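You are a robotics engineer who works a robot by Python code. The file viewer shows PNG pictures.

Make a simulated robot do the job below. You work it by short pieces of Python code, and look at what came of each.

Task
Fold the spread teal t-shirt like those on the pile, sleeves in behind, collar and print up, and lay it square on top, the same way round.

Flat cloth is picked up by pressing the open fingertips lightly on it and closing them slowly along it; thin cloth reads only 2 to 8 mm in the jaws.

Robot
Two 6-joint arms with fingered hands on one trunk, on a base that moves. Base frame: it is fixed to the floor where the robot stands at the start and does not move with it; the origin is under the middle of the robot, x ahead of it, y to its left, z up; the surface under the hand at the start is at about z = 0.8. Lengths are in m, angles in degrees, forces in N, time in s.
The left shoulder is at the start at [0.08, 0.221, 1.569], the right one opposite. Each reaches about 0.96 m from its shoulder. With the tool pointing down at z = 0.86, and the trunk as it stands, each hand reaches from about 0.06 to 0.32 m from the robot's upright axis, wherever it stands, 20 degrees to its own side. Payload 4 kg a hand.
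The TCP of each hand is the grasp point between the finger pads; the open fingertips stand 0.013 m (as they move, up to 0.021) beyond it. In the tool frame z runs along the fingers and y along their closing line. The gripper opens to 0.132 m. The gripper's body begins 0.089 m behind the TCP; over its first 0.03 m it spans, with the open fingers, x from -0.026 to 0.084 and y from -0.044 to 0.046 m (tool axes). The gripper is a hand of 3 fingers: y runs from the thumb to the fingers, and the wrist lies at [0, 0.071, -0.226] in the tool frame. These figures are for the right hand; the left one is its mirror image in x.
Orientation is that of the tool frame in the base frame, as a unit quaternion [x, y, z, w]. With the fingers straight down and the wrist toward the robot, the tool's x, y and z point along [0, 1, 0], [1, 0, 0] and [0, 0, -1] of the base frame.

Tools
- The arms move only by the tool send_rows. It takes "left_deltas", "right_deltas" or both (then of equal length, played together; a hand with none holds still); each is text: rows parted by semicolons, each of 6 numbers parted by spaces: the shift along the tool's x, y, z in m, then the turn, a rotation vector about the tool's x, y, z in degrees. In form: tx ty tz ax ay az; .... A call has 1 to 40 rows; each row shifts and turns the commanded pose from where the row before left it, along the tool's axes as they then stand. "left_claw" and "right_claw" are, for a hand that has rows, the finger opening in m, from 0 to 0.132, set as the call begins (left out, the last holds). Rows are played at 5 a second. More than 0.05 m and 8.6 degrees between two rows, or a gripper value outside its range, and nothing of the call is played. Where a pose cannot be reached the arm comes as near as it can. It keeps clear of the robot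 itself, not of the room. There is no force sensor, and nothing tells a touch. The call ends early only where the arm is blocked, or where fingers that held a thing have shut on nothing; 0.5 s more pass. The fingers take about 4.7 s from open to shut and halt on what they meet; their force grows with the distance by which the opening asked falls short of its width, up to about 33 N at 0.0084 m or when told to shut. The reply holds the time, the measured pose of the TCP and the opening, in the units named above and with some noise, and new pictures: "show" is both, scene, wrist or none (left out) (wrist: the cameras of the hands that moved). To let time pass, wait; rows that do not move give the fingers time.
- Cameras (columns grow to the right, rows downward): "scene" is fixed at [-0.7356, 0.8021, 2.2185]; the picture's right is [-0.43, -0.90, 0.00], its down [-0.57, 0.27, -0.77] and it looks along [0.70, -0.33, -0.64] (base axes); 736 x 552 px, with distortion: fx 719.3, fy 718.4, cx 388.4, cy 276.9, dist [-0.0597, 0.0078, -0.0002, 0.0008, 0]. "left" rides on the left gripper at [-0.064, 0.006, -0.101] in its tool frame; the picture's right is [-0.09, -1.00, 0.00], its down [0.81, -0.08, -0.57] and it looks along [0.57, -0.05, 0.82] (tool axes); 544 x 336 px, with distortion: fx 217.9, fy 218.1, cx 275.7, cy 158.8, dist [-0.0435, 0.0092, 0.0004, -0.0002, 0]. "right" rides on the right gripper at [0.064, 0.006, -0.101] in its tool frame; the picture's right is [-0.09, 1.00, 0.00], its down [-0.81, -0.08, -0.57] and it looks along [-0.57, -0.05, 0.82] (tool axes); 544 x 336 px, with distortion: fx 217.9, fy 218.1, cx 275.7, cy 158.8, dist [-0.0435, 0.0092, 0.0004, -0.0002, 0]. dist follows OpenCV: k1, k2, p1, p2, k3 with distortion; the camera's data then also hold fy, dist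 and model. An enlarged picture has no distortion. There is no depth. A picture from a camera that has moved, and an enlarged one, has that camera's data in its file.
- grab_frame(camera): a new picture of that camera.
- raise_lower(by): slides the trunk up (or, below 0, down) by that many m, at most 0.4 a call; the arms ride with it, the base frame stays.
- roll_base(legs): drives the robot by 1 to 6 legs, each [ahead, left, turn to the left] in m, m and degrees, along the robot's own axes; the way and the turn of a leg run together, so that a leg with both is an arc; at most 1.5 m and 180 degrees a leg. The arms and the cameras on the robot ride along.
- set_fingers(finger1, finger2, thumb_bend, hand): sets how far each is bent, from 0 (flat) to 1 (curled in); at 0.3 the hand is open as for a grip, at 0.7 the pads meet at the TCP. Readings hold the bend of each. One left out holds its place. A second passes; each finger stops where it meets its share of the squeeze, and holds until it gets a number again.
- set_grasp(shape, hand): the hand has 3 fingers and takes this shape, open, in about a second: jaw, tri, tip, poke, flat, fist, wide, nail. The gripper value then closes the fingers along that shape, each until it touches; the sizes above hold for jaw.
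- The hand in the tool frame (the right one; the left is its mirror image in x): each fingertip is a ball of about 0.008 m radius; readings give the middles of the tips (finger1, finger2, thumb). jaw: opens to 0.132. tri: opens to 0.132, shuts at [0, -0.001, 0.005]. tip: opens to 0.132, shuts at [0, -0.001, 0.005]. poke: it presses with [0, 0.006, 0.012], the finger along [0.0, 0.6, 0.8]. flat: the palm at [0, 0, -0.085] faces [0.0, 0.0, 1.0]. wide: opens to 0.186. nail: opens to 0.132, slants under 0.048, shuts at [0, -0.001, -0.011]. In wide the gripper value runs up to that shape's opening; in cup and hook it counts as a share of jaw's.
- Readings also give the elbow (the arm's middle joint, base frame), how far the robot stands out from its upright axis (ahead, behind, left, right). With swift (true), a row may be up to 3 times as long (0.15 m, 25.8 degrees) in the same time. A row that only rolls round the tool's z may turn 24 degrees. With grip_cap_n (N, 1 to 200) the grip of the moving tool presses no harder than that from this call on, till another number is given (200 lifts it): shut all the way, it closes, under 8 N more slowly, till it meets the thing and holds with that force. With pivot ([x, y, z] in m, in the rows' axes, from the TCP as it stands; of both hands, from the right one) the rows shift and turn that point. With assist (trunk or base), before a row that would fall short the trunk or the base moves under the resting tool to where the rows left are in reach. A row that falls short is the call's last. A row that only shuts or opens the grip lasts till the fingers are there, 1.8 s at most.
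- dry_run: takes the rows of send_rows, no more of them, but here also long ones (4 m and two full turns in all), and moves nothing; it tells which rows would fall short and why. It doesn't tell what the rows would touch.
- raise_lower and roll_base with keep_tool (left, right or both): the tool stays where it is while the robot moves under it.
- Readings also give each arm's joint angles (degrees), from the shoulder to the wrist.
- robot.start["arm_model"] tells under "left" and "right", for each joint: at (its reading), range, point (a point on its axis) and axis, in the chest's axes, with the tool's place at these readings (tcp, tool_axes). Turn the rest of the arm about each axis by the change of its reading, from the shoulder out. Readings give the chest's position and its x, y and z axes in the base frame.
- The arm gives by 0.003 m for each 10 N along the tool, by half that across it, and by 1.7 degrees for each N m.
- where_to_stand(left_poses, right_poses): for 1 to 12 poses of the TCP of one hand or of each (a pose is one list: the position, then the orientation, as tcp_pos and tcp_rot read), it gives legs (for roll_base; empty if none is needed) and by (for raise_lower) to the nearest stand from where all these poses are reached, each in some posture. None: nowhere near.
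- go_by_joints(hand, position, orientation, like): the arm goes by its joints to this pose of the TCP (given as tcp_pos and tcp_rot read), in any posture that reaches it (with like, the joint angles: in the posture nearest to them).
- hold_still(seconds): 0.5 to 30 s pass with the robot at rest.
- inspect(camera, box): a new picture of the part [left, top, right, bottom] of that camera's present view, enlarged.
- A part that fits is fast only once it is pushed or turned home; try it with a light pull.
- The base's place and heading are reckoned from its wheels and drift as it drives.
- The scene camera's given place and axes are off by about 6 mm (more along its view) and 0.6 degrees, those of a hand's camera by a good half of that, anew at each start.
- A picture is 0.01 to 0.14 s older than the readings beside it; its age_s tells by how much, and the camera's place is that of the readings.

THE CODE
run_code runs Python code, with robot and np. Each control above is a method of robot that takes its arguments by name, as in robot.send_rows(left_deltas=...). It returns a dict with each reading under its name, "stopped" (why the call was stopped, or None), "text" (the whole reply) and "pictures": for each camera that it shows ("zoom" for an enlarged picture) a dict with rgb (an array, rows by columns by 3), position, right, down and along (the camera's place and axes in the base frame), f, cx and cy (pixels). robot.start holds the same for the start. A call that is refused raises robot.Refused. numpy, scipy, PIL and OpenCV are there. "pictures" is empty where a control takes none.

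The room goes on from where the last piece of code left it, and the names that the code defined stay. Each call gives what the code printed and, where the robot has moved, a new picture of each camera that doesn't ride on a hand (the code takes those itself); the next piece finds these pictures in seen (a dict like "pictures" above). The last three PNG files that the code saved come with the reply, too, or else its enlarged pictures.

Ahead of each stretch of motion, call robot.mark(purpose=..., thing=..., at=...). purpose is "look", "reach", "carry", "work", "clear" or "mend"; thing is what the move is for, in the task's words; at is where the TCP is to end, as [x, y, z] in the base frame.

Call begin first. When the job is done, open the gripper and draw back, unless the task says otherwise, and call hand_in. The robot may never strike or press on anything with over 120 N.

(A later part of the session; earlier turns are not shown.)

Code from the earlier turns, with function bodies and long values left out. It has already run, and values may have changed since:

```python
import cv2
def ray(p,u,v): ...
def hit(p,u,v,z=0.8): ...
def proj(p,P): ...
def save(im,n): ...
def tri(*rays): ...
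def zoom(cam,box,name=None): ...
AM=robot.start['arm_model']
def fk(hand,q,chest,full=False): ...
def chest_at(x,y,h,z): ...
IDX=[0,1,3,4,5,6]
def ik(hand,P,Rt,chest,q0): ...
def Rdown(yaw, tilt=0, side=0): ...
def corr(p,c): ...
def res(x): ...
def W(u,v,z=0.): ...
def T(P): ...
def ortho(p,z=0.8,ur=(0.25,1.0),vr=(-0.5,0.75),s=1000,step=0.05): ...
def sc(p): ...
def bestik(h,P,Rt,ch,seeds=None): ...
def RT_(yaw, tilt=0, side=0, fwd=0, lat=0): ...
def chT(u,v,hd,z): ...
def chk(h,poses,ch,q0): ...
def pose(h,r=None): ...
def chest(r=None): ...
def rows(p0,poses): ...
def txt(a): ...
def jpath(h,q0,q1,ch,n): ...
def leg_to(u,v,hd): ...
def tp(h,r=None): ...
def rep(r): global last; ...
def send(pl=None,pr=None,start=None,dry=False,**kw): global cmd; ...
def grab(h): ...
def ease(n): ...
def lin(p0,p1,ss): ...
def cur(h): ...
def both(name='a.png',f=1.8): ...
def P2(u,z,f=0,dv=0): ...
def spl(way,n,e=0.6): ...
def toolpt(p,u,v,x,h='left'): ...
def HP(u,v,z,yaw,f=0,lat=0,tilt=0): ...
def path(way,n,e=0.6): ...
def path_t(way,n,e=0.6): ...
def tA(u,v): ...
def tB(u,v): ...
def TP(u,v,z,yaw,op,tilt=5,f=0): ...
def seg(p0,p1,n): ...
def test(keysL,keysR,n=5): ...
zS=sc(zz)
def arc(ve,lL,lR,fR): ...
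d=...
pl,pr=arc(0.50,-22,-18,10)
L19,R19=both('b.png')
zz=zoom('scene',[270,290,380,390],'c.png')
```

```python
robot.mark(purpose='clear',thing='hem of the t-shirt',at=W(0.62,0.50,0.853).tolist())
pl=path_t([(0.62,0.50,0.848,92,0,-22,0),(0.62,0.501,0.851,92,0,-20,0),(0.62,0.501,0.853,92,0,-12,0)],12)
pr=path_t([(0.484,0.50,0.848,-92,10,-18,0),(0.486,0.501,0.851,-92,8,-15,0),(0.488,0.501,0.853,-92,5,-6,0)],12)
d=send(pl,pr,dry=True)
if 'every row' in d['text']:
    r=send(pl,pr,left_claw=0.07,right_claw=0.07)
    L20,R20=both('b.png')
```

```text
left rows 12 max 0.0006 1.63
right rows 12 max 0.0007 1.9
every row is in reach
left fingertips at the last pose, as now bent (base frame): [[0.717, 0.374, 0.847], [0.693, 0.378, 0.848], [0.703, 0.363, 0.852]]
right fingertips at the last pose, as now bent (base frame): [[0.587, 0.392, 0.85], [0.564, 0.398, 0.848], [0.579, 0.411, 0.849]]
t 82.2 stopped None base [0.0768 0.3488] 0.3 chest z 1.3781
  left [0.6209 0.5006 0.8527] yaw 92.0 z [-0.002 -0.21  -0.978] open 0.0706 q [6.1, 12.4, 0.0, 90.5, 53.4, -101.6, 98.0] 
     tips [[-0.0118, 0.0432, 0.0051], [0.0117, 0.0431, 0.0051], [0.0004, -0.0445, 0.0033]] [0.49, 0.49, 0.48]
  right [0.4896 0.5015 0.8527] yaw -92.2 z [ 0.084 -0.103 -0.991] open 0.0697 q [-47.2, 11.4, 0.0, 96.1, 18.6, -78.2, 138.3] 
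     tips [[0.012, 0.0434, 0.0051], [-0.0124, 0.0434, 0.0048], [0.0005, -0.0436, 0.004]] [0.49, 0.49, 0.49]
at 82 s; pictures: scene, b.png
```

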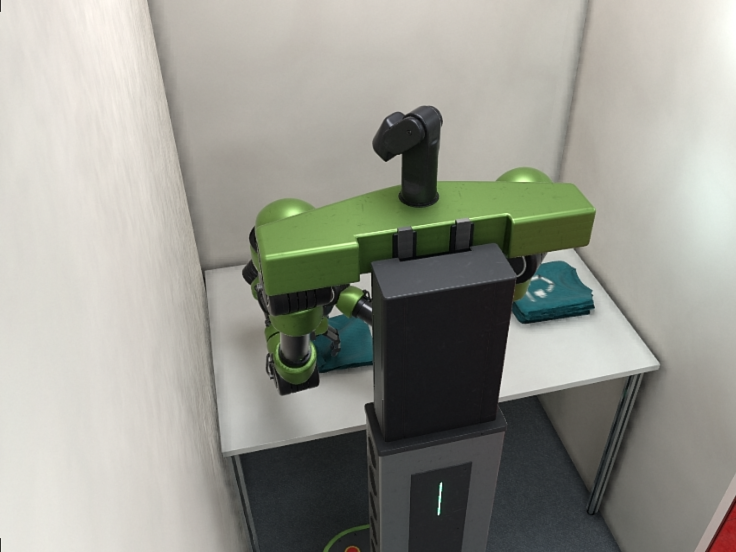

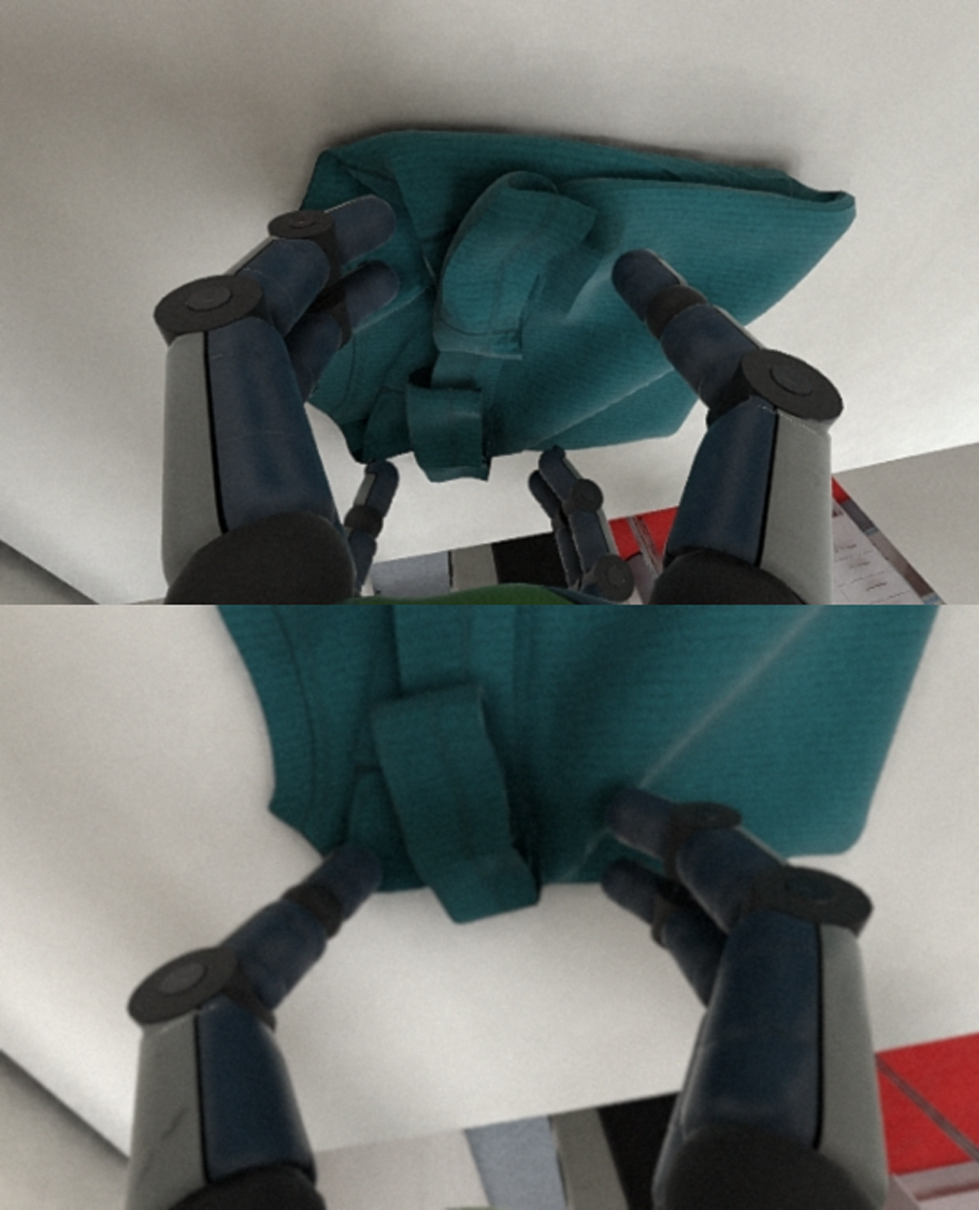

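```python
def tL(u,v,p): return ray(p,u/1.8,v/1.8)
def tR(u,v,p): return ray(p,u/1.8,(v-605)/1.8)
for n,a,b in [('edge inner',(481,390),(481,685)),('edge outer',(489,478),(539,899)),('fold inner',(408,388),(378,705)),('fold outer',(428,480),(457,921)),('cross near',(685,432),(858,848)),('sh near',(362,462),(385,890))]:
    P,e=tri(tL(*a,L20),tR(*b,R20)); print(n,T(P),np.round(e,4))
for n,a,b in [('far edge in',(521,358),None),('far edge out',(597,210),None),('far fold out',(510,178),None),('far fold in',(437,340),None),('cross far',(855,200),None)]:
    print(n,[T(hit(L20,a[0]/1.8,a[1]/1.8,z))[:2].round(3).tolist() for z in (0.825,0.835,0.845)])
a=zoom('left',[200,60,400,290]); save(cv2.resize(a['rgb'],None,fx=2,fy=2,interpolation=cv2.INTER_CUBIC),'a.png')
zz=zoom('scene',[300,305,376,381],'c.png')
```

```text
edge inner [0.5402 0.4968 0.8327] [0.0004 0.0004]
edge outer [0.4701 0.4864 0.84  ] [0.0001 0.0001]
fold inner [0.5387 0.5294 0.8263] [0.0016 0.0016]
fold outer [0.4598 0.519  0.8305] [0.0013 0.0013]
cross near [0.456  0.3356 0.8191] [0.0025 0.0025]
sh near [0.471  0.5512 0.8189] [0.0064 0.0064]
far edge in [[0.552, 0.477], [0.563, 0.482], [0.574, 0.486]]
far edge out [[0.631, 0.46], [0.635, 0.466], [0.64, 0.472]]
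far fold out [[0.642, 0.496], [0.645, 0.499], [0.649, 0.502]]
far fold in [[0.567, 0.518], [0.577, 0.52], [0.586, 0.521]]
cross far [[0.64, 0.33], [0.644, 0.346], [0.648, 0.362]]
at 82 s; pictures: a.png, c.png
```

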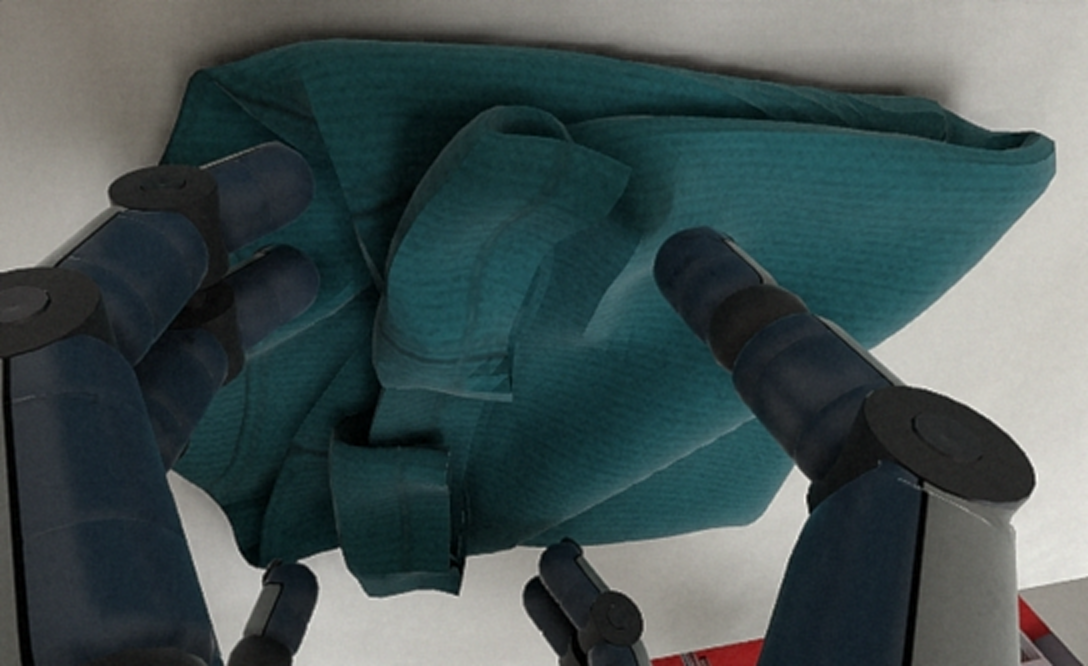

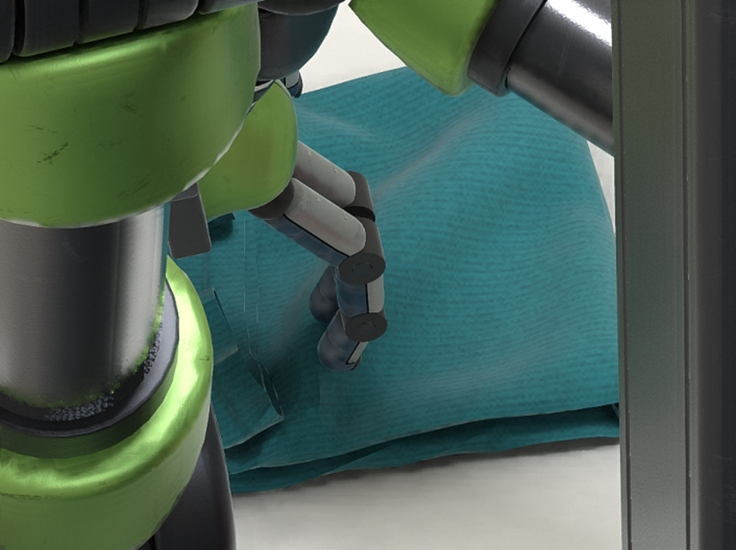

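```python
def JP(u,v,z,yaw,jy,f=0,lat=0):
    Rm=RT_(yaw,fwd=f,lat=lat); return (W(u,v,z)-Rm@np.array([0,jy,0.0045]),Rm)
robot.mark(purpose='work',thing='smooth the hem flat',at=JP(0.612,0.57,0.85,92,-0.044,0,5)[0].tolist())
a0=JP(0.612,0.449,0.834,92,-0.044,0,5); b0=JP(0.497,0.458,0.831,-92,0.0435,0,5)
pl=lin(cur('left'),a0,ease(5)); pr=lin(cur('right'),b0,ease(5))
for dv,dz in [(0.006,0),(0.017,0),(0.03,0.001),(0.044,0.002),(0.058,0.003),(0.072,0.002),(0.086,0),(0.099,-0.001),(0.11,0.001),(0.118,0.008),(0.121,0.022)]:
    pl.append(JP(0.612,0.449+dv,0.834+dz,92,-0.044,0,5)); pr.append(JP(0.497,0.458+dv,0.831+dz,-92,0.0435,0,5))
d=send(pl,pr,dry=True)
```

```text
left rows 16 max 0.0143 5.03
right rows 16 max 0.0143 3.58
right hand would fall short: row 11, 12, 15, 16 (row 11: the arm would meet the other arm; short by 0.009 m and 0.0 degrees; the last pose is in reach with the trunk moved by 0.1 m; with assist the robot looks for a place from which the rows are in reach)
left fingertips at the last pose, as now bent (base frame): [[0.735, 0.526, 0.863], [0.712, 0.53, 0.863], [0.71, 0.442, 0.856]]
right fingertips at the last pose, as now bent (base frame): [[0.612, 0.472, 0.853], [0.588, 0.477, 0.853], [0.62, 0.559, 0.862]]
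at 82 s; pictures: scene
```

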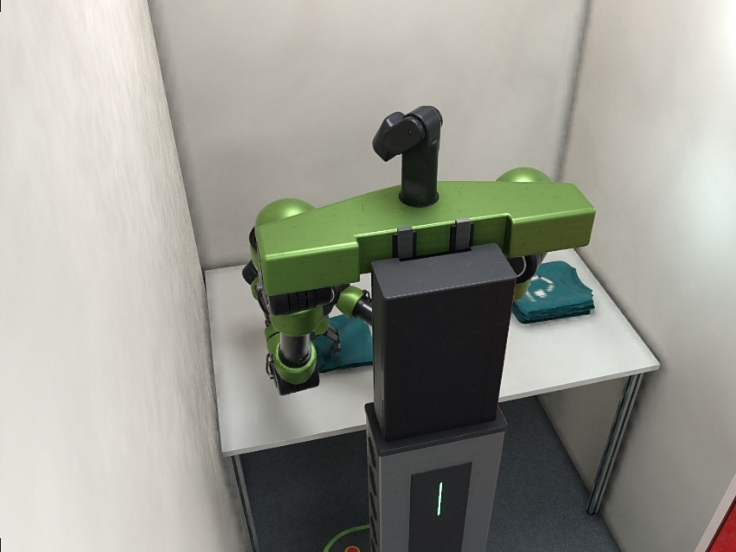

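```python
for lL,lR,fR in ((3,12,4),(1,16,6),(0,20,8)):
    a0=JP(0.615,0.449,0.834,92,-0.044,0,lL); b0=JP(0.497,0.458,0.831,-92,0.0435,fR,lR)
    pl=lin(cur('left'),a0,ease(6)); pr=lin(cur('right'),b0,ease(6))
    for dv,dz in [(0.006,0),(0.017,0),(0.03,0.001),(0.044,0.002),(0.058,0.003),(0.072,0.002),(0.086,0),(0.099,-0.001),(0.11,0.001),(0.118,0.008),(0.121,0.022)]:
        pl.append(JP(0.615,0.449+dv,0.834+dz,92,-0.044,0,lL)); pr.append(JP(0.497,0.458+dv,0.831+dz,-92,0.0435,fR,lR))
    d=send(pl,pr,dry=True)
    if 'every row' in d['text']:
        r=send(pl,pr); L21,R21=both('b.png'); zz=zoom('scene',[270,290,380,390],'c.png'); break
```

```text
left rows 17 max 0.0143 3.61
right rows 17 max 0.0143 4.34
right hand would fall short: row 17 (row 17: the arm would meet the other arm; short by 0.008 m and 0.0 degrees; the last pose is in reach with the trunk moved by 0.1 m; with assist the robot looks for a place from which the rows are in reach)
left fingertips at the last pose, as now bent (base frame): [[0.738, 0.526, 0.86], [0.715, 0.53, 0.86], [0.713, 0.441, 0.856]]
right fingertips at the last pose, as now bent (base frame): [[0.612, 0.472, 0.854], [0.589, 0.478, 0.852], [0.62, 0.558, 0.872]]
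left rows 17 max 0.0143 3.13
right rows 17 max 0.0143 5.3
every row is in reach
left fingertips at the last pose, as now bent (base frame): [[0.738, 0.526, 0.857], [0.715, 0.53, 0.857], [0.713, 0.441, 0.856]]
right fingertips at the last pose, as now bent (base frame): [[0.612, 0.472, 0.854], [0.589, 0.478, 0.852], [0.619, 0.556, 0.878]]
t 86.3 stopped None base [0.0768 0.3488] 0.3 chest z 1.3781
  left [0.6143 0.6137 0.861 ] yaw 91.9 z [-0.    0.02 -1.  ] open 0.0706 q [14.0, 13.8, 0.0, 93.6, 41.1, -111.1, 91.8] 
     tips [[-0.0118, 0.0432, 0.0051], [0.0117, 0.0431, 0.0051], [0.0004, -0.0445, 0.0033]] [0.49, 0.49, 0.48]
  right [0.4997 0.6206 0.8696] yaw -92.3 z [ 0.104  0.277 -0.955] open 0.0697 q [-49.5, 15.6, 0.0, 87.3, 33.4, -55.9, 133.8] 
     tips [[0.012, 0.0434, 0.0051], [-0.0124, 0.0434, 0.0048], [0.0005, -0.0436, 0.004]] [0.49, 0.49, 0.49]
at 86 s; pictures: scene, b.png, c.png
```

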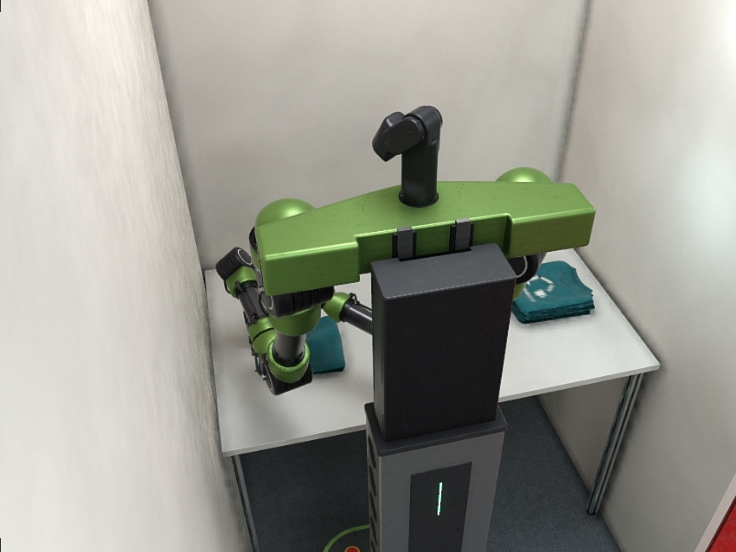

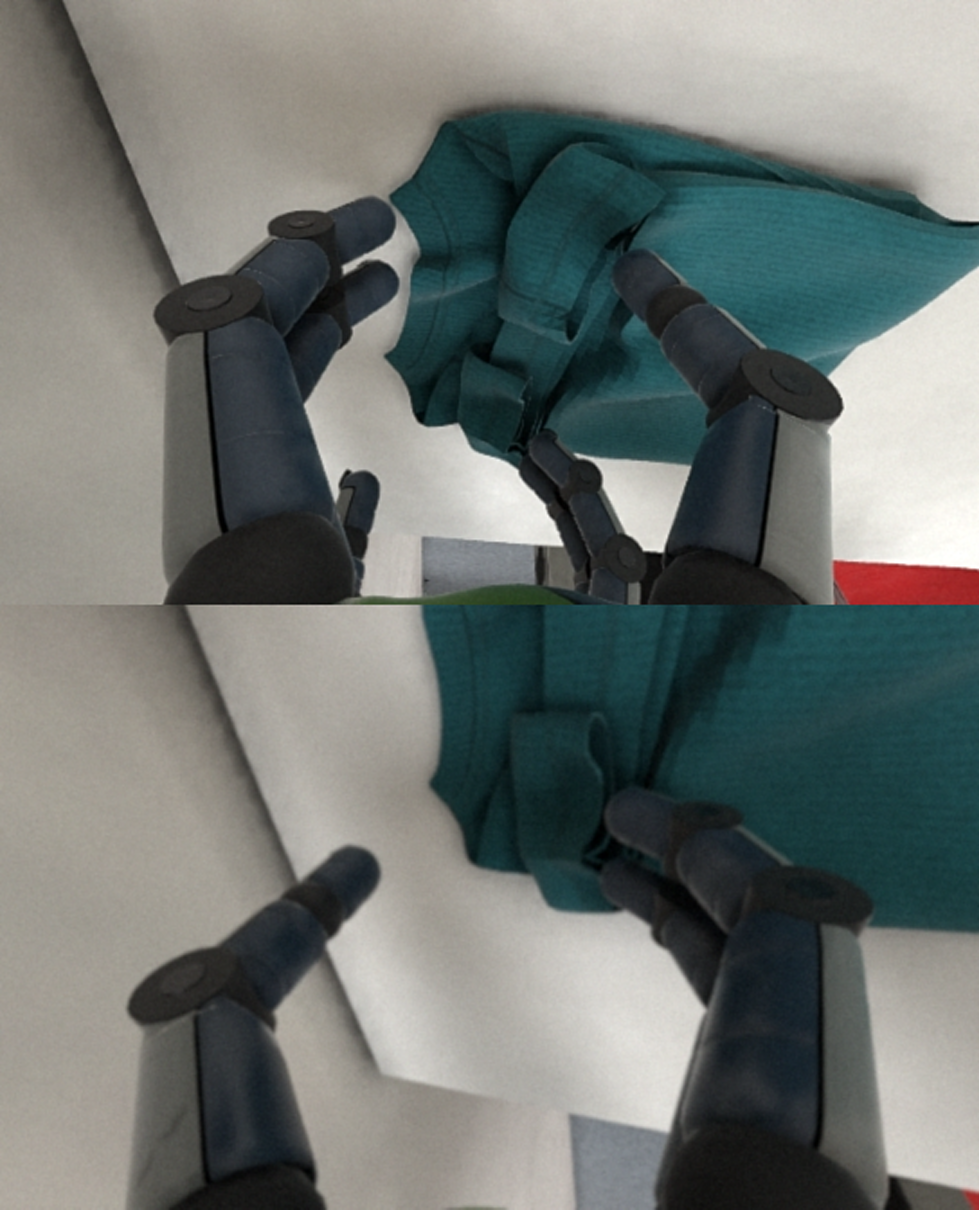

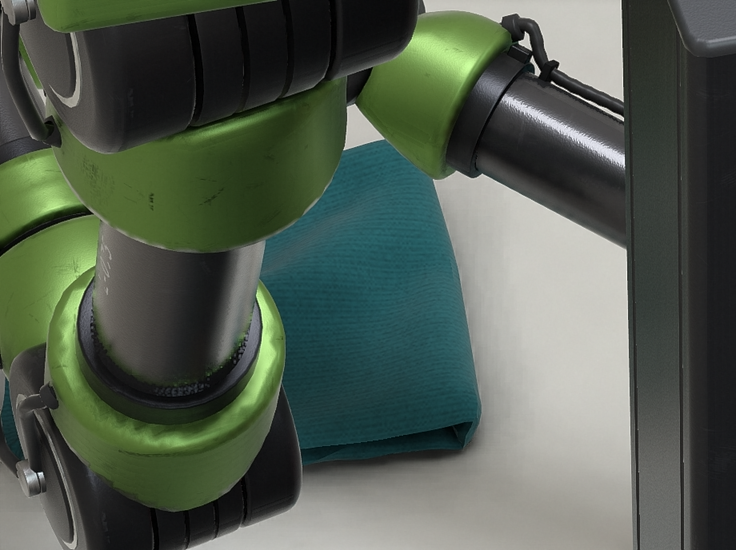

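```python
robot.mark(purpose='reach',thing='folded end of the t-shirt',at=W(0.62,0.43,0.824).tolist())
cl,cr=T(cur('left')[0]),T(cur('right')[0])
pl=path([(*cl,92,0,1),(0.616,0.59,0.888,92,0,4),(0.62,0.52,0.905,92,0,11),(0.62,0.435,0.895,91,0,18)],10)
pr=path([(*cr,-92,6,16),(0.495,0.59,0.892,-92,6,19),(0.488,0.52,0.905,-92,4,21),(0.485,0.435,0.895,-91,2,22)],10)
d=send(pl,pr,dry=True)
if 'every row' in d['text']:
    r=send(pl,pr,left_claw=0.036,right_claw=0.036); L22,R22=both('b.png'); zz=zoom('scene',[245,290,365,390],'c.png')
    save(np.hstack([ortho(L22,0.815,(0.40,0.72),(0.35,0.72),1800),ortho(R22,0.815,(0.40,0.72),(0.35,0.72),1800)]),'a.png')
```

```text
left rows 10 max 0.0261 2.47
right rows 10 max 0.0257 1.38
every row is in reach
left fingertips at the last pose, as now bent (base frame): [[0.711, 0.348, 0.904], [0.688, 0.352, 0.903], [0.685, 0.267, 0.877]]
right fingertips at the last pose, as now bent (base frame): [[0.564, 0.296, 0.875], [0.54, 0.301, 0.874], [0.569, 0.377, 0.908]]
t 89.7 stopped None base [0.0768 0.3488] 0.3 chest z 1.3781
  left [0.6204 0.4348 0.8954] yaw 91.2 z [ 0.001  0.308 -0.951] open 0.0361 q [-16.4, 17.2, 0.0, 96.4, 21.7, -105.2, 114.4] 
     tips [[-0.0117, 0.0255, 0.0052], [0.0119, 0.0261, 0.0046], [-0.0003, -0.0268, 0.0047]] [0.59, 0.59, 0.59]
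  right [0.4851 0.4353 0.8956] yaw -91.4 z [ 0.034  0.379 -0.925] open 0.0353 q [-27.0, -3.3, 0.0, 112.5, 52.8, -74.8, 120.3] 
     tips [[0.0123, 0.025, 0.0048], [-0.0111, 0.0254, 0.0044], [0.0001, -0.027, 0.004]] [0.59, 0.6, 0.59]
at 90 s; pictures: scene, b.png, c.png, a.png
```

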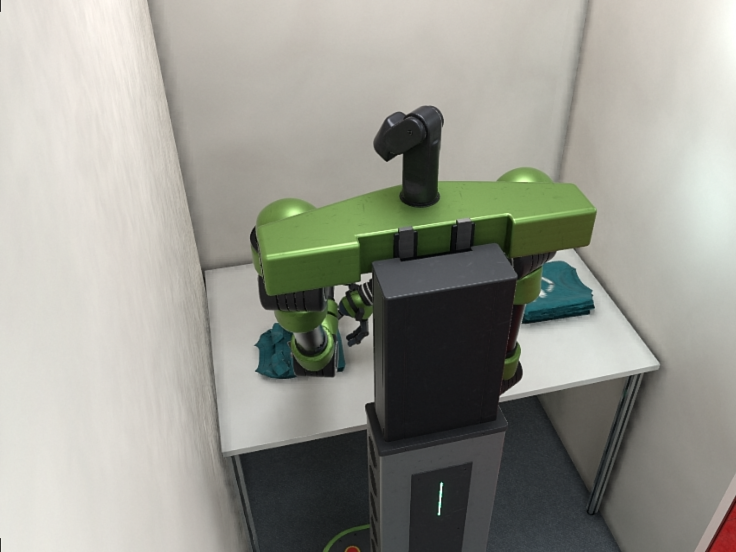

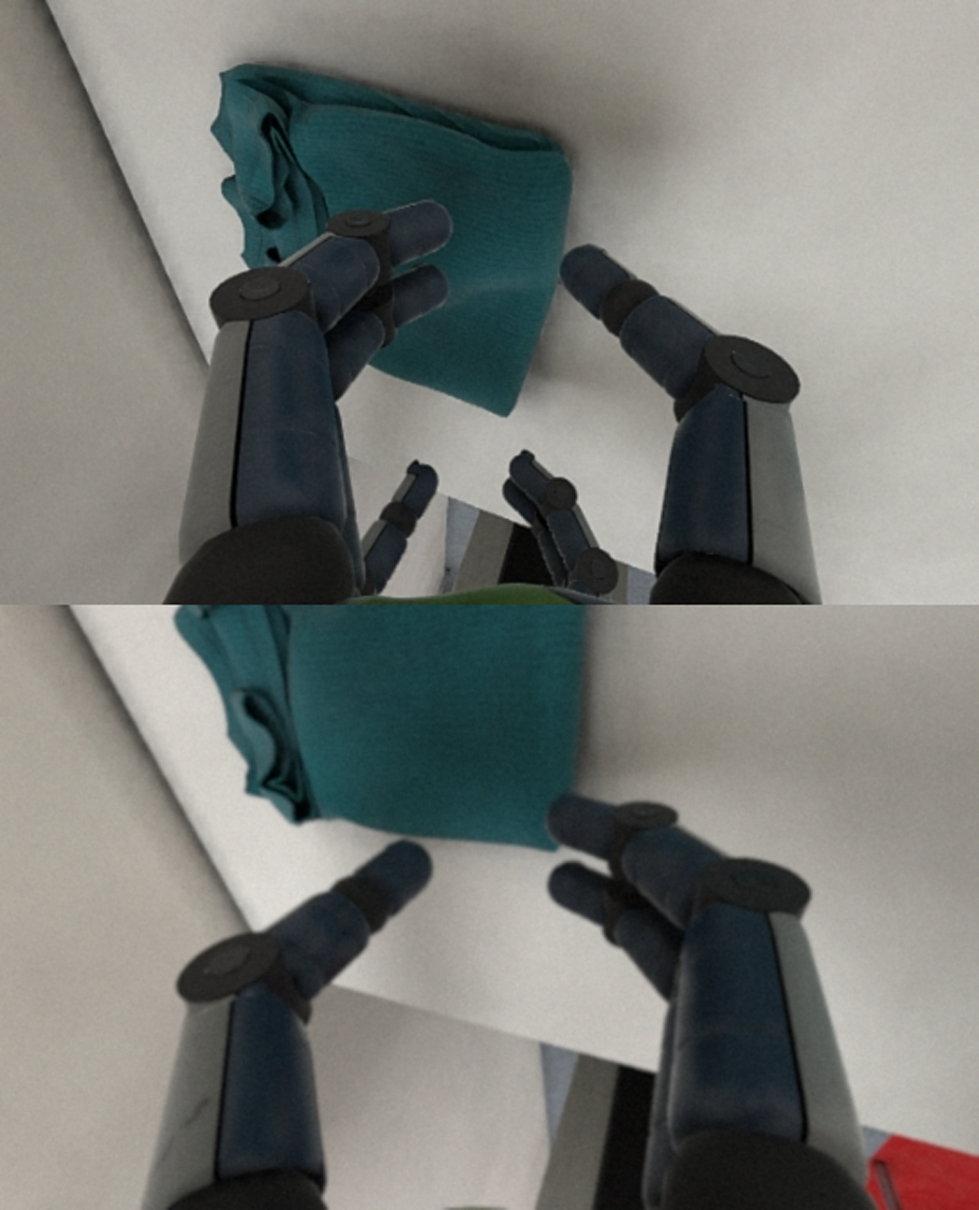

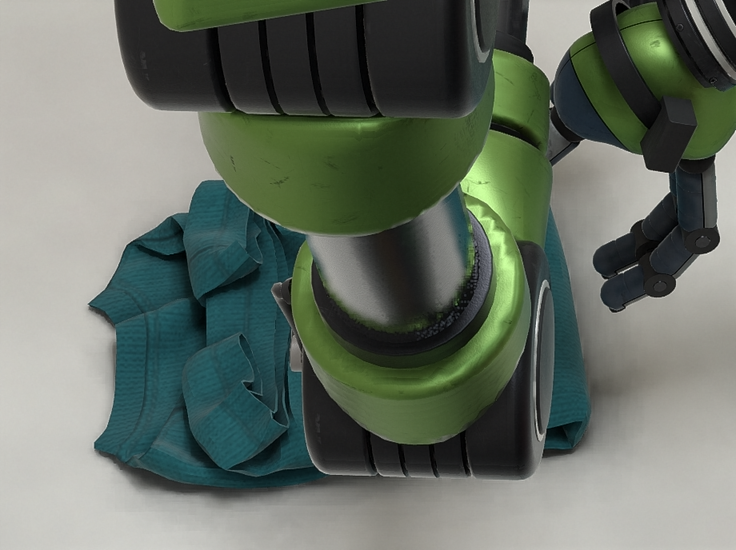

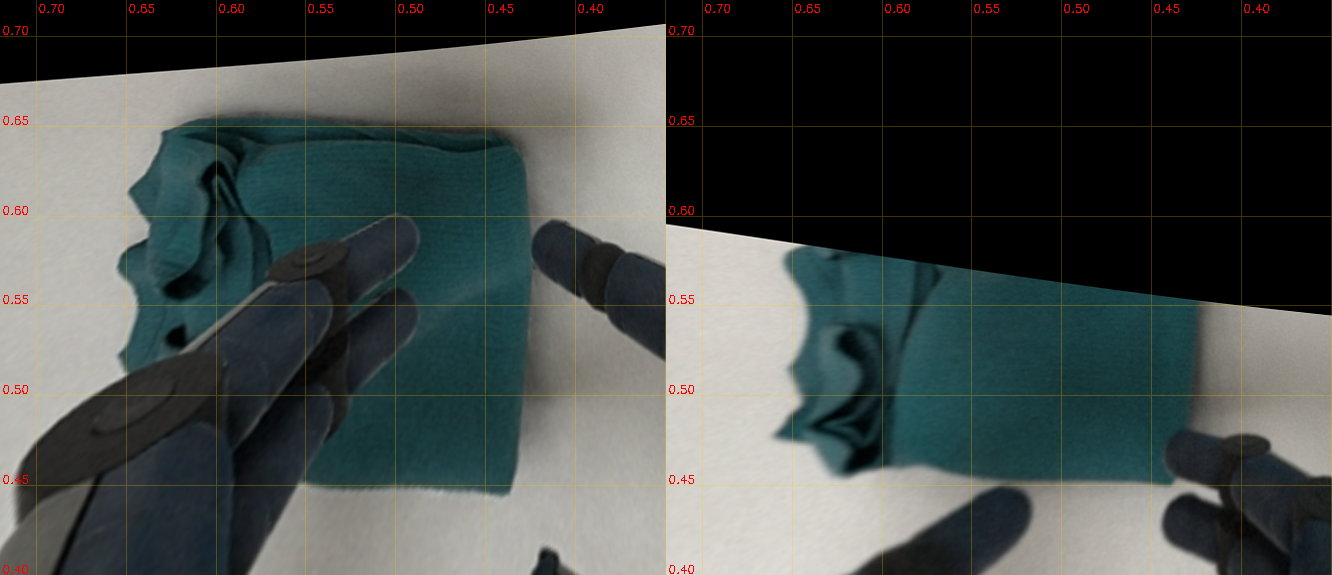

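```python
a0=JP(0.619,0.4195,0.809,90,-0.0268,0,22); b0=JP(0.486,0.4225,0.809,-90,0.0252,0,22)
def back(p,d): return (p[0]-p[1][:,2]*d,p[1])
pl=lin(cur('left'),back(a0,0.03),[.2,.5,.78,1])+[back(a0,d) for d in (0.02,0.011,0.004,0)]
pr=lin(cur('right'),back(b0,0.03),[.2,.5,.78,1])+[back(b0,d) for d in (0.02,0.011,0.004,0)]
print(T(a0[0]),T(b0[0]))
d=send(pl,pr,dry=True)
if 'every row' in d['text']:
    r=send(pl,pr); L23,R23=both('b.png')
    a=zoom('right',[180,50,420,200]); b=zoom('left',[170,50,410,200])
    save(cv2.resize(np.vstack([b['rgb'],a['rgb']]),None,fx=1.6,fy=1.6,interpolation=cv2.INTER_CUBIC),'a.png')
```

```text
[0.619  0.4427 0.8232] [0.486  0.4442 0.8226]
left rows 8 max 0.0132 1.24
right rows 8 max 0.0134 0.67
every row is in reach
left fingertips at the last pose, as now bent (base frame): [[0.709, 0.339, 0.828], [0.686, 0.344, 0.828], [0.688, 0.293, 0.809]]
right fingertips at the last pose, as now bent (base frame): [[0.57, 0.321, 0.809], [0.547, 0.326, 0.809], [0.568, 0.37, 0.829]]
t 92.2 stopped None base [0.0767 0.3488] 0.3 chest z 1.3781
  left [0.6198 0.4417 0.8241] yaw 90.0 z [-0.002  0.373 -0.928] open 0.0364 q [-17.4, 15.6, 0.0, 86.3, 17.4, -96.1, 110.0] 
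     tips [[-0.0117, 0.0255, 0.0052], [0.0119, 0.0261, 0.0046], [-0.0003, -0.0268, 0.0047]] [0.59, 0.59, 0.59]
  right [0.4868 0.4444 0.8229] yaw -90.4 z [ 0.     0.38  -0.925] open 0.0353 q [-27.6, -2.6, 0.0, 99.6, 56.7, -69.0, 110.3] 
     tips [[0.0123, 0.025, 0.0048], [-0.0111, 0.0254, 0.0044], [0.0001, -0.027, 0.004]] [0.59, 0.6, 0.59]
at 92 s; pictures: scene, b.png, a.png
```

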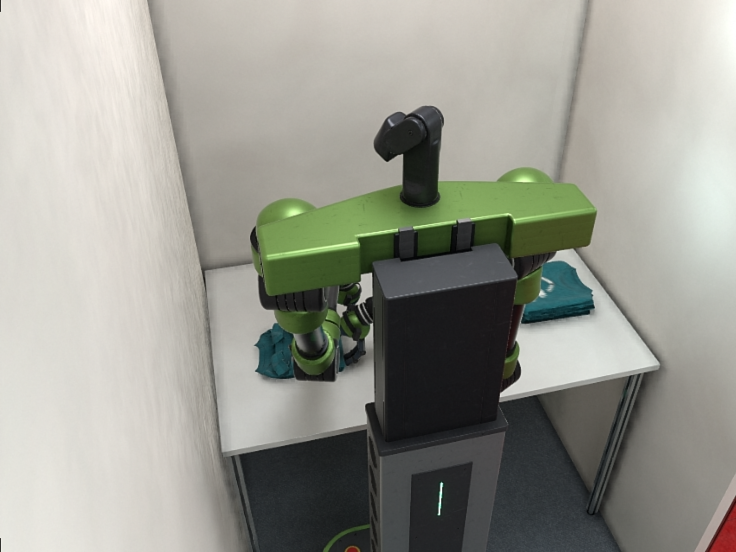

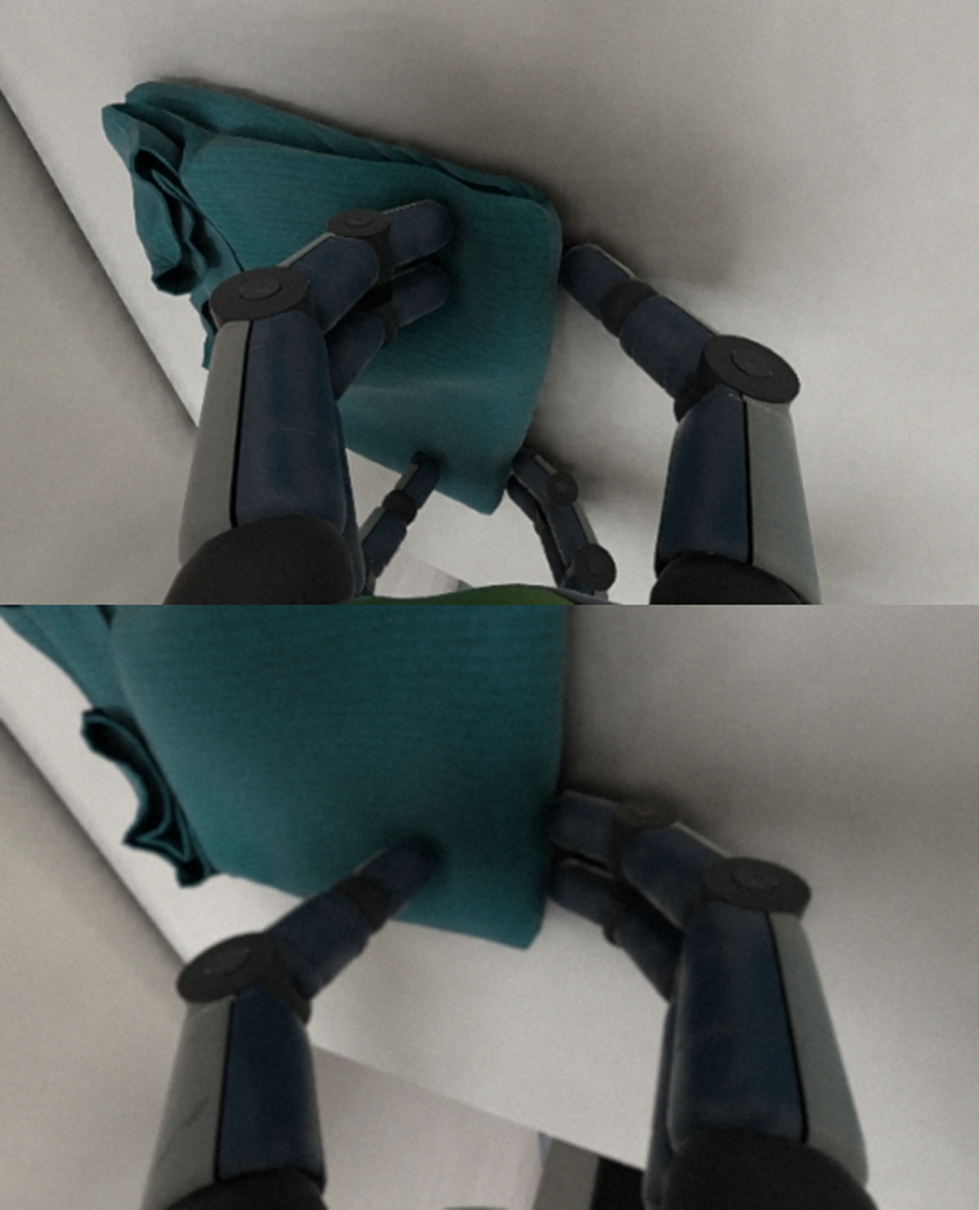

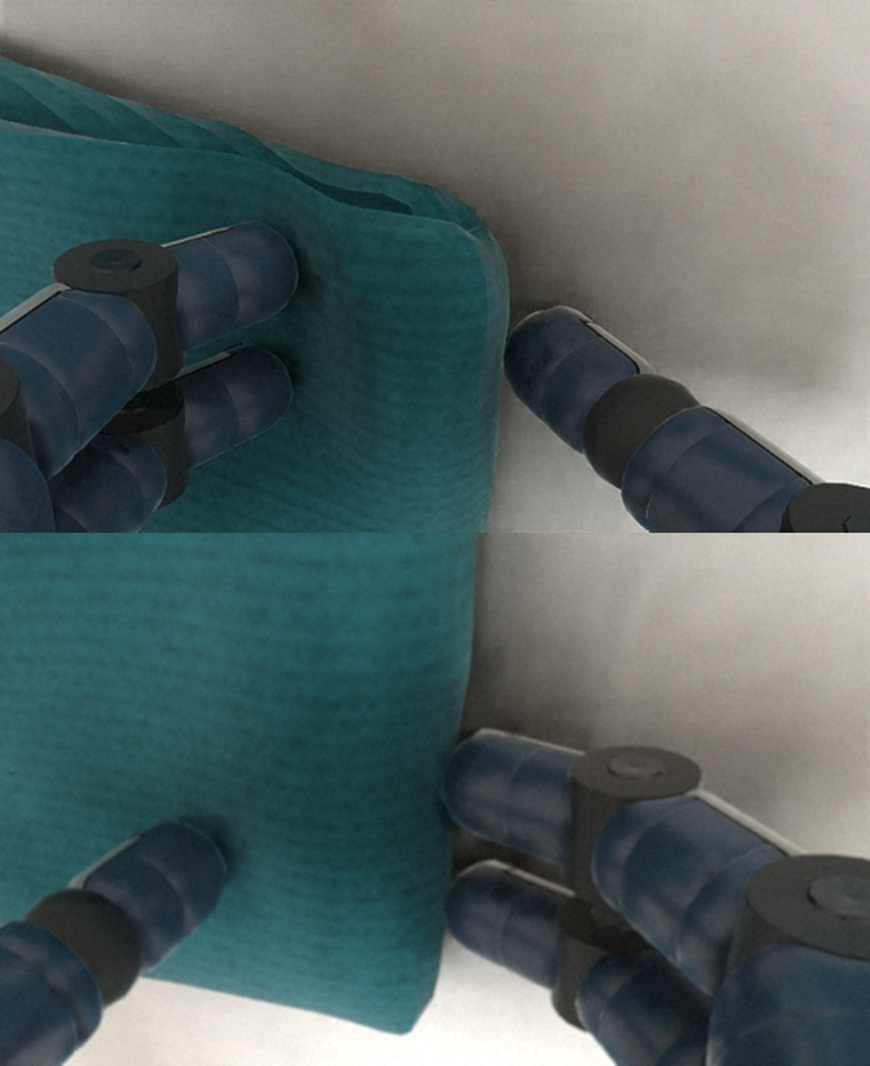

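```python
a1=(a0[0]+[0,0,-0.002],a0[1]); b1=(b0[0]+[0,0,-0.002],b0[1])
r=send(lin(a0,a1,[0,0.2,0.5,0.8,1,1,1,1]),lin(b0,b1,[0,0.2,0.5,0.8,1,1,1,1]),left_claw=0.0,right_claw=0.0)
L24,R24=both('b.png')
a=zoom('right',[180,50,420,200]); b=zoom('left',[170,50,410,200])
save(cv2.resize(np.vstack([b['rgb'],a['rgb']]),None,fx=1.6,fy=1.6,interpolation=cv2.INTER_CUBIC),'a.png')
```

```text
t 96.0 stopped None base [0.0767 0.3488] 0.3 chest z 1.3781
  left [0.6194 0.4428 0.8228] yaw 90.0 z [-0.001  0.377 -0.926] open 0.0042 q [-17.4, 15.6, 0.0, 86.1, 17.2, -96.0, 109.9] 
     tips [[-0.0124, 0.0095, 0.0049], [0.0118, 0.0089, 0.0065], [-0.0002, -0.0102, 0.0022]] [0.69, 0.69, 0.68]
  right [0.4872 0.4455 0.8215] yaw -90.4 z [ 0.     0.38  -0.925] open 0.0 q [-27.6, -2.5, 0.0, 99.1, 56.8, -68.8, 110.1] 
     tips [[0.0118, 0.004, 0.0059], [-0.0122, 0.0051, 0.0044], [0.0002, -0.0126, 0.0033]] [0.71, 0.71, 0.69]
at 96 s; pictures: scene, b.png, a.png
```

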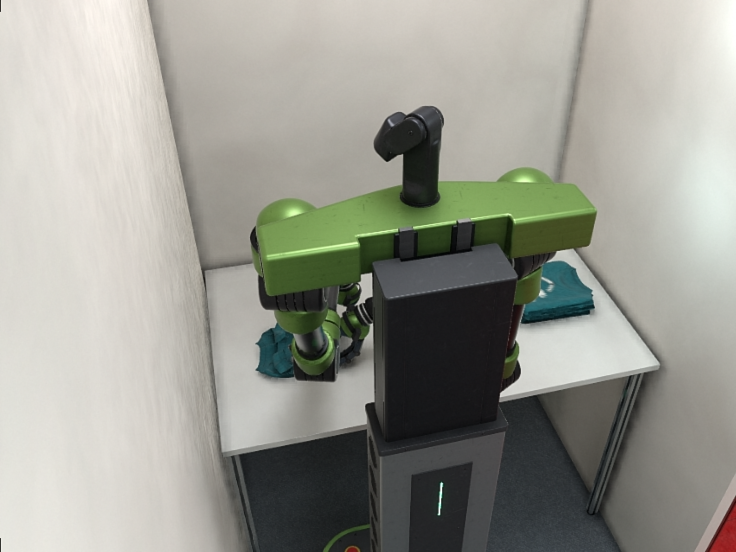

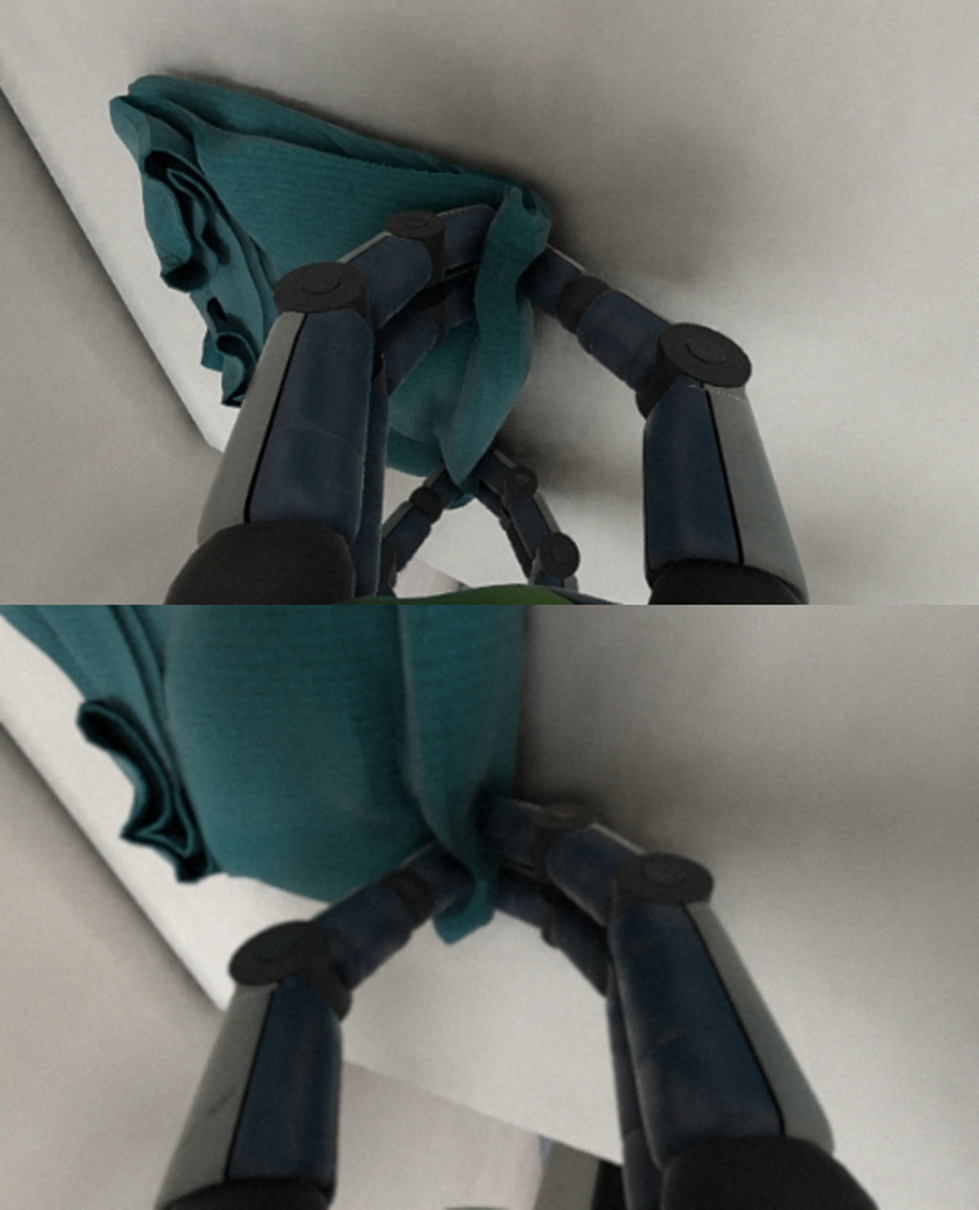

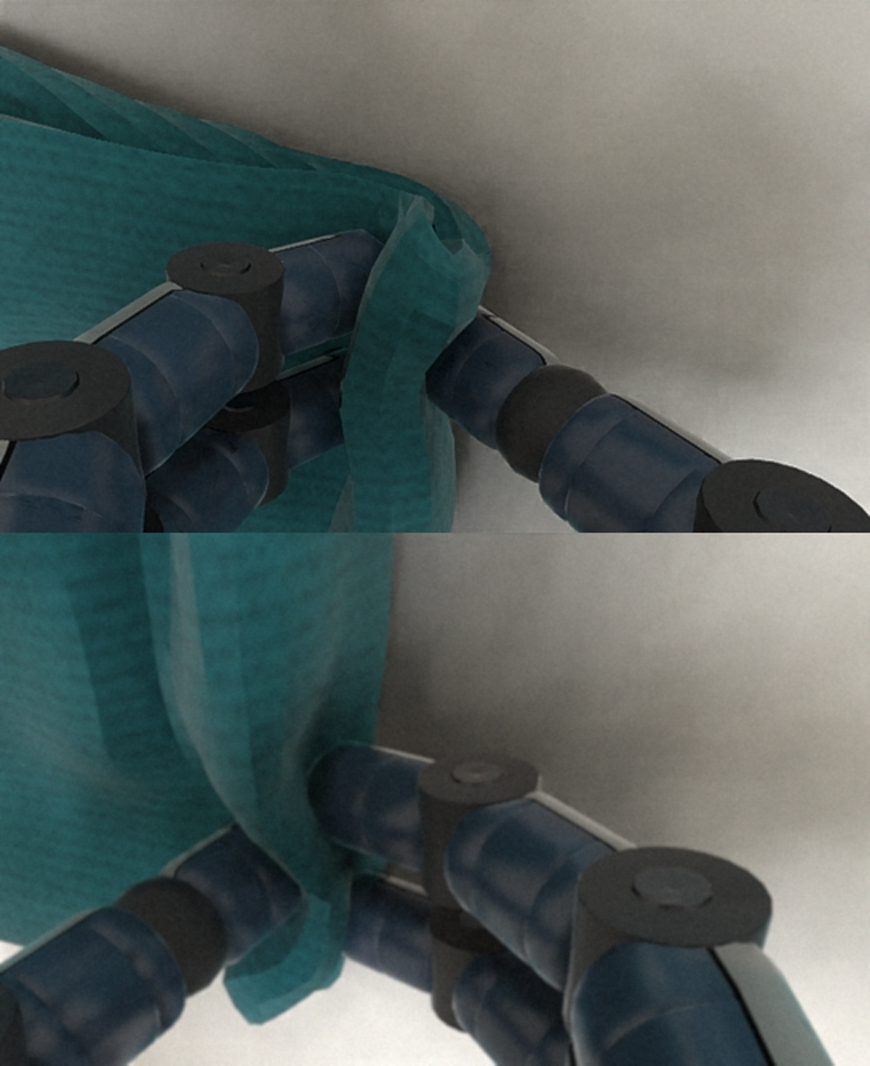

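```python
UL,UR=0.666,0.533
def keys(fR=8):
    ks=[(-0.33,1.115,-22,1),(-0.27,1.05,-28,1),(-0.19,0.96,-37,0.5),(-0.11,0.89,-45,0),(-0.06,0.92,-45,0)]
    return [HP(UL,v,z,90,0,l) for v,z,l,k in ks],[HP(UR,v,z,-90,fR*k,l) for v,z,l,k in ks]
res_=[]
for hd in (0,-10,-20,-30):
  for vb in (0.0,0.06,0.12):
    for ub in (0.08,0.14):
      for zc in (1.46,1.52,1.58):
        ch=chT(ub,vb,hd,zc); m=1e9; KL,KR=keys()
        for h,K,q in (('left',KL,[-20,20,0,80,40,-90,110]),('right',KR,[0,0,0,110,10,-100,110])):
            for P,Rm in K:
                q,e=ik(h,P,Rm,ch,q)
                rg=np.array(AM[h]['range'])[IDX]; mm=min((q[IDX]-rg[:,0]).min(),(rg[:,1]-q[IDX]).min(),q[3]-15)
                m=min(m,mm if e<1 else -e)
                if m<0: break
            if m<0: break
        if m>0: res_.append((round(m,1),hd,vb,ub,zc))
res_.sort(reverse=True); print(res_)
```

```text
[(np.float64(1.8), -30, 0.06, 0.08, 1.58), (np.float64(0.0), -30, 0.0, 0.14, 1.58)]
at 96 s; pictures: none, as the robot has not moved
```

```python
for hd,vb,ub,zc in ((0,0.0,0.08,1.52),(-20,0.06,0.1,1.52),(-35,0.08,0.1,1.55)):
    ch=chT(ub,vb,hd,zc); KL,KR=keys(); print('==',hd,vb,ub,zc)
    chk('left',KL,ch,[-20,20,0,80,40,-90,110]); chk('right',KR,ch,[0,0,0,110,10,-100,110])
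```

```text
== 0 0.0 0.08 1.52
left [ 0.666 -0.33   1.115] [-38  47   0  51  52 -61 117]  elbow z 1.29
left [ 0.666 -0.27   1.05 ] [-33  37   0  55  64 -61 105]  elbow z 1.24
left [ 0.666 -0.19   0.96 ] [-23  31   0  44  82 -64  80]  elbow z 1.22
left [ 0.666 -0.11   0.89 ] [-14  39   0  12  95 -75  51] ERR 11 elbow z 1.25
left [ 0.666 -0.06   0.92 ] [ -8  29   0  35  89 -81  65]  elbow z 1.21
right [ 0.533 -0.33   1.115] [  13   -2    0  127   21 -115   84] ERR 47 elbow z 1.14
right [ 0.533 -0.27   1.05 ] [   1   -2    0  122   13 -113   90]  elbow z 1.14
right [ 0.533 -0.19   0.96 ] [-17  -1   0 104   2 -99 105]  elbow z 1.14
right [ 0.533 -0.11   0.89 ] [-31   8   0  79  -4 -90 121]  elbow z 1.15
right [ 0.533 -0.06   0.92 ] [-36  12   0  79  -4 -94 126]  elbow z 1.16
== -20 0.06 0.1 1.52
left [ 0.666 -0.33   1.115] [-26  36   0  70  45 -62 130]  elbow z 1.24
left [ 0.666 -0.27   1.05 ] [-20  25   0  74  57 -58 117]  elbow z 1.20
left [ 0.666 -0.19   0.96 ] [-10  16   0  68  79 -59  91]  elbow z 1.17
left [ 0.666 -0.11   0.89 ] [  1  15   0  51  93 -71  67]  elbow z 1.17
left [ 0.666 -0.06   0.92 ] [  7  10   0  64  89 -77  75]  elbow z 1.16
right [ 0.533 -0.33   1.115] [  -2   10    0  114   21 -115   80] ERR 45 elbow z 1.16
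right [ 0.533 -0.27   1.05 ] [ -12    7    0  111   14 -113   84]  elbow z 1.15
right [ 0.533 -0.19   0.96 ] [-29   6   0  95   3 -98  97]  elbow z 1.15
right [ 0.533 -0.11   0.89 ] [-42  14   0  71  -5 -87 112]  elbow z 1.17
right [ 0.533 -0.06   0.92 ] [-47  17   0  73  -4 -92 117]  elbow z 1.17
== -35 0.08 0.1 1.55
left [ 0.666 -0.33   1.115] [-12  27   0  80  43 -61 132]  elbow z 1.23
left [ 0.666 -0.27   1.05 ] [ -6  17   0  82  57 -57 117]  elbow z 1.20
left [ 0.666 -0.19   0.96 ] [  5   9   0  72  80 -59  88]  elbow z 1.19
left [ 0.666 -0.11   0.89 ] [ 17  10   0  53  93 -72  63]  elbow z 1.19
left [ 0.666 -0.06   0.92 ] [ 25   4   0  66  89 -79  71]  elbow z 1.18
right [ 0.533 -0.33   1.115] [ -15   20    0   97   21 -115   76] ERR 12 elbow z 1.21
right [ 0.533 -0.27   1.05 ] [ -25   15    0   95   14 -106   80]  elbow z 1.20
right [ 0.533 -0.19   0.96 ] [-39  15   0  79   3 -90  92]  elbow z 1.20
right [ 0.533 -0.11   0.89 ] [-51  25   0  50  -5 -76 108]  elbow z 1.23
right [ 0.533 -0.06   0.92 ] [-57  26   0  53  -5 -81 112]  elbow z 1.23
at 96 s; pictures: none, as the robot has not moved
```

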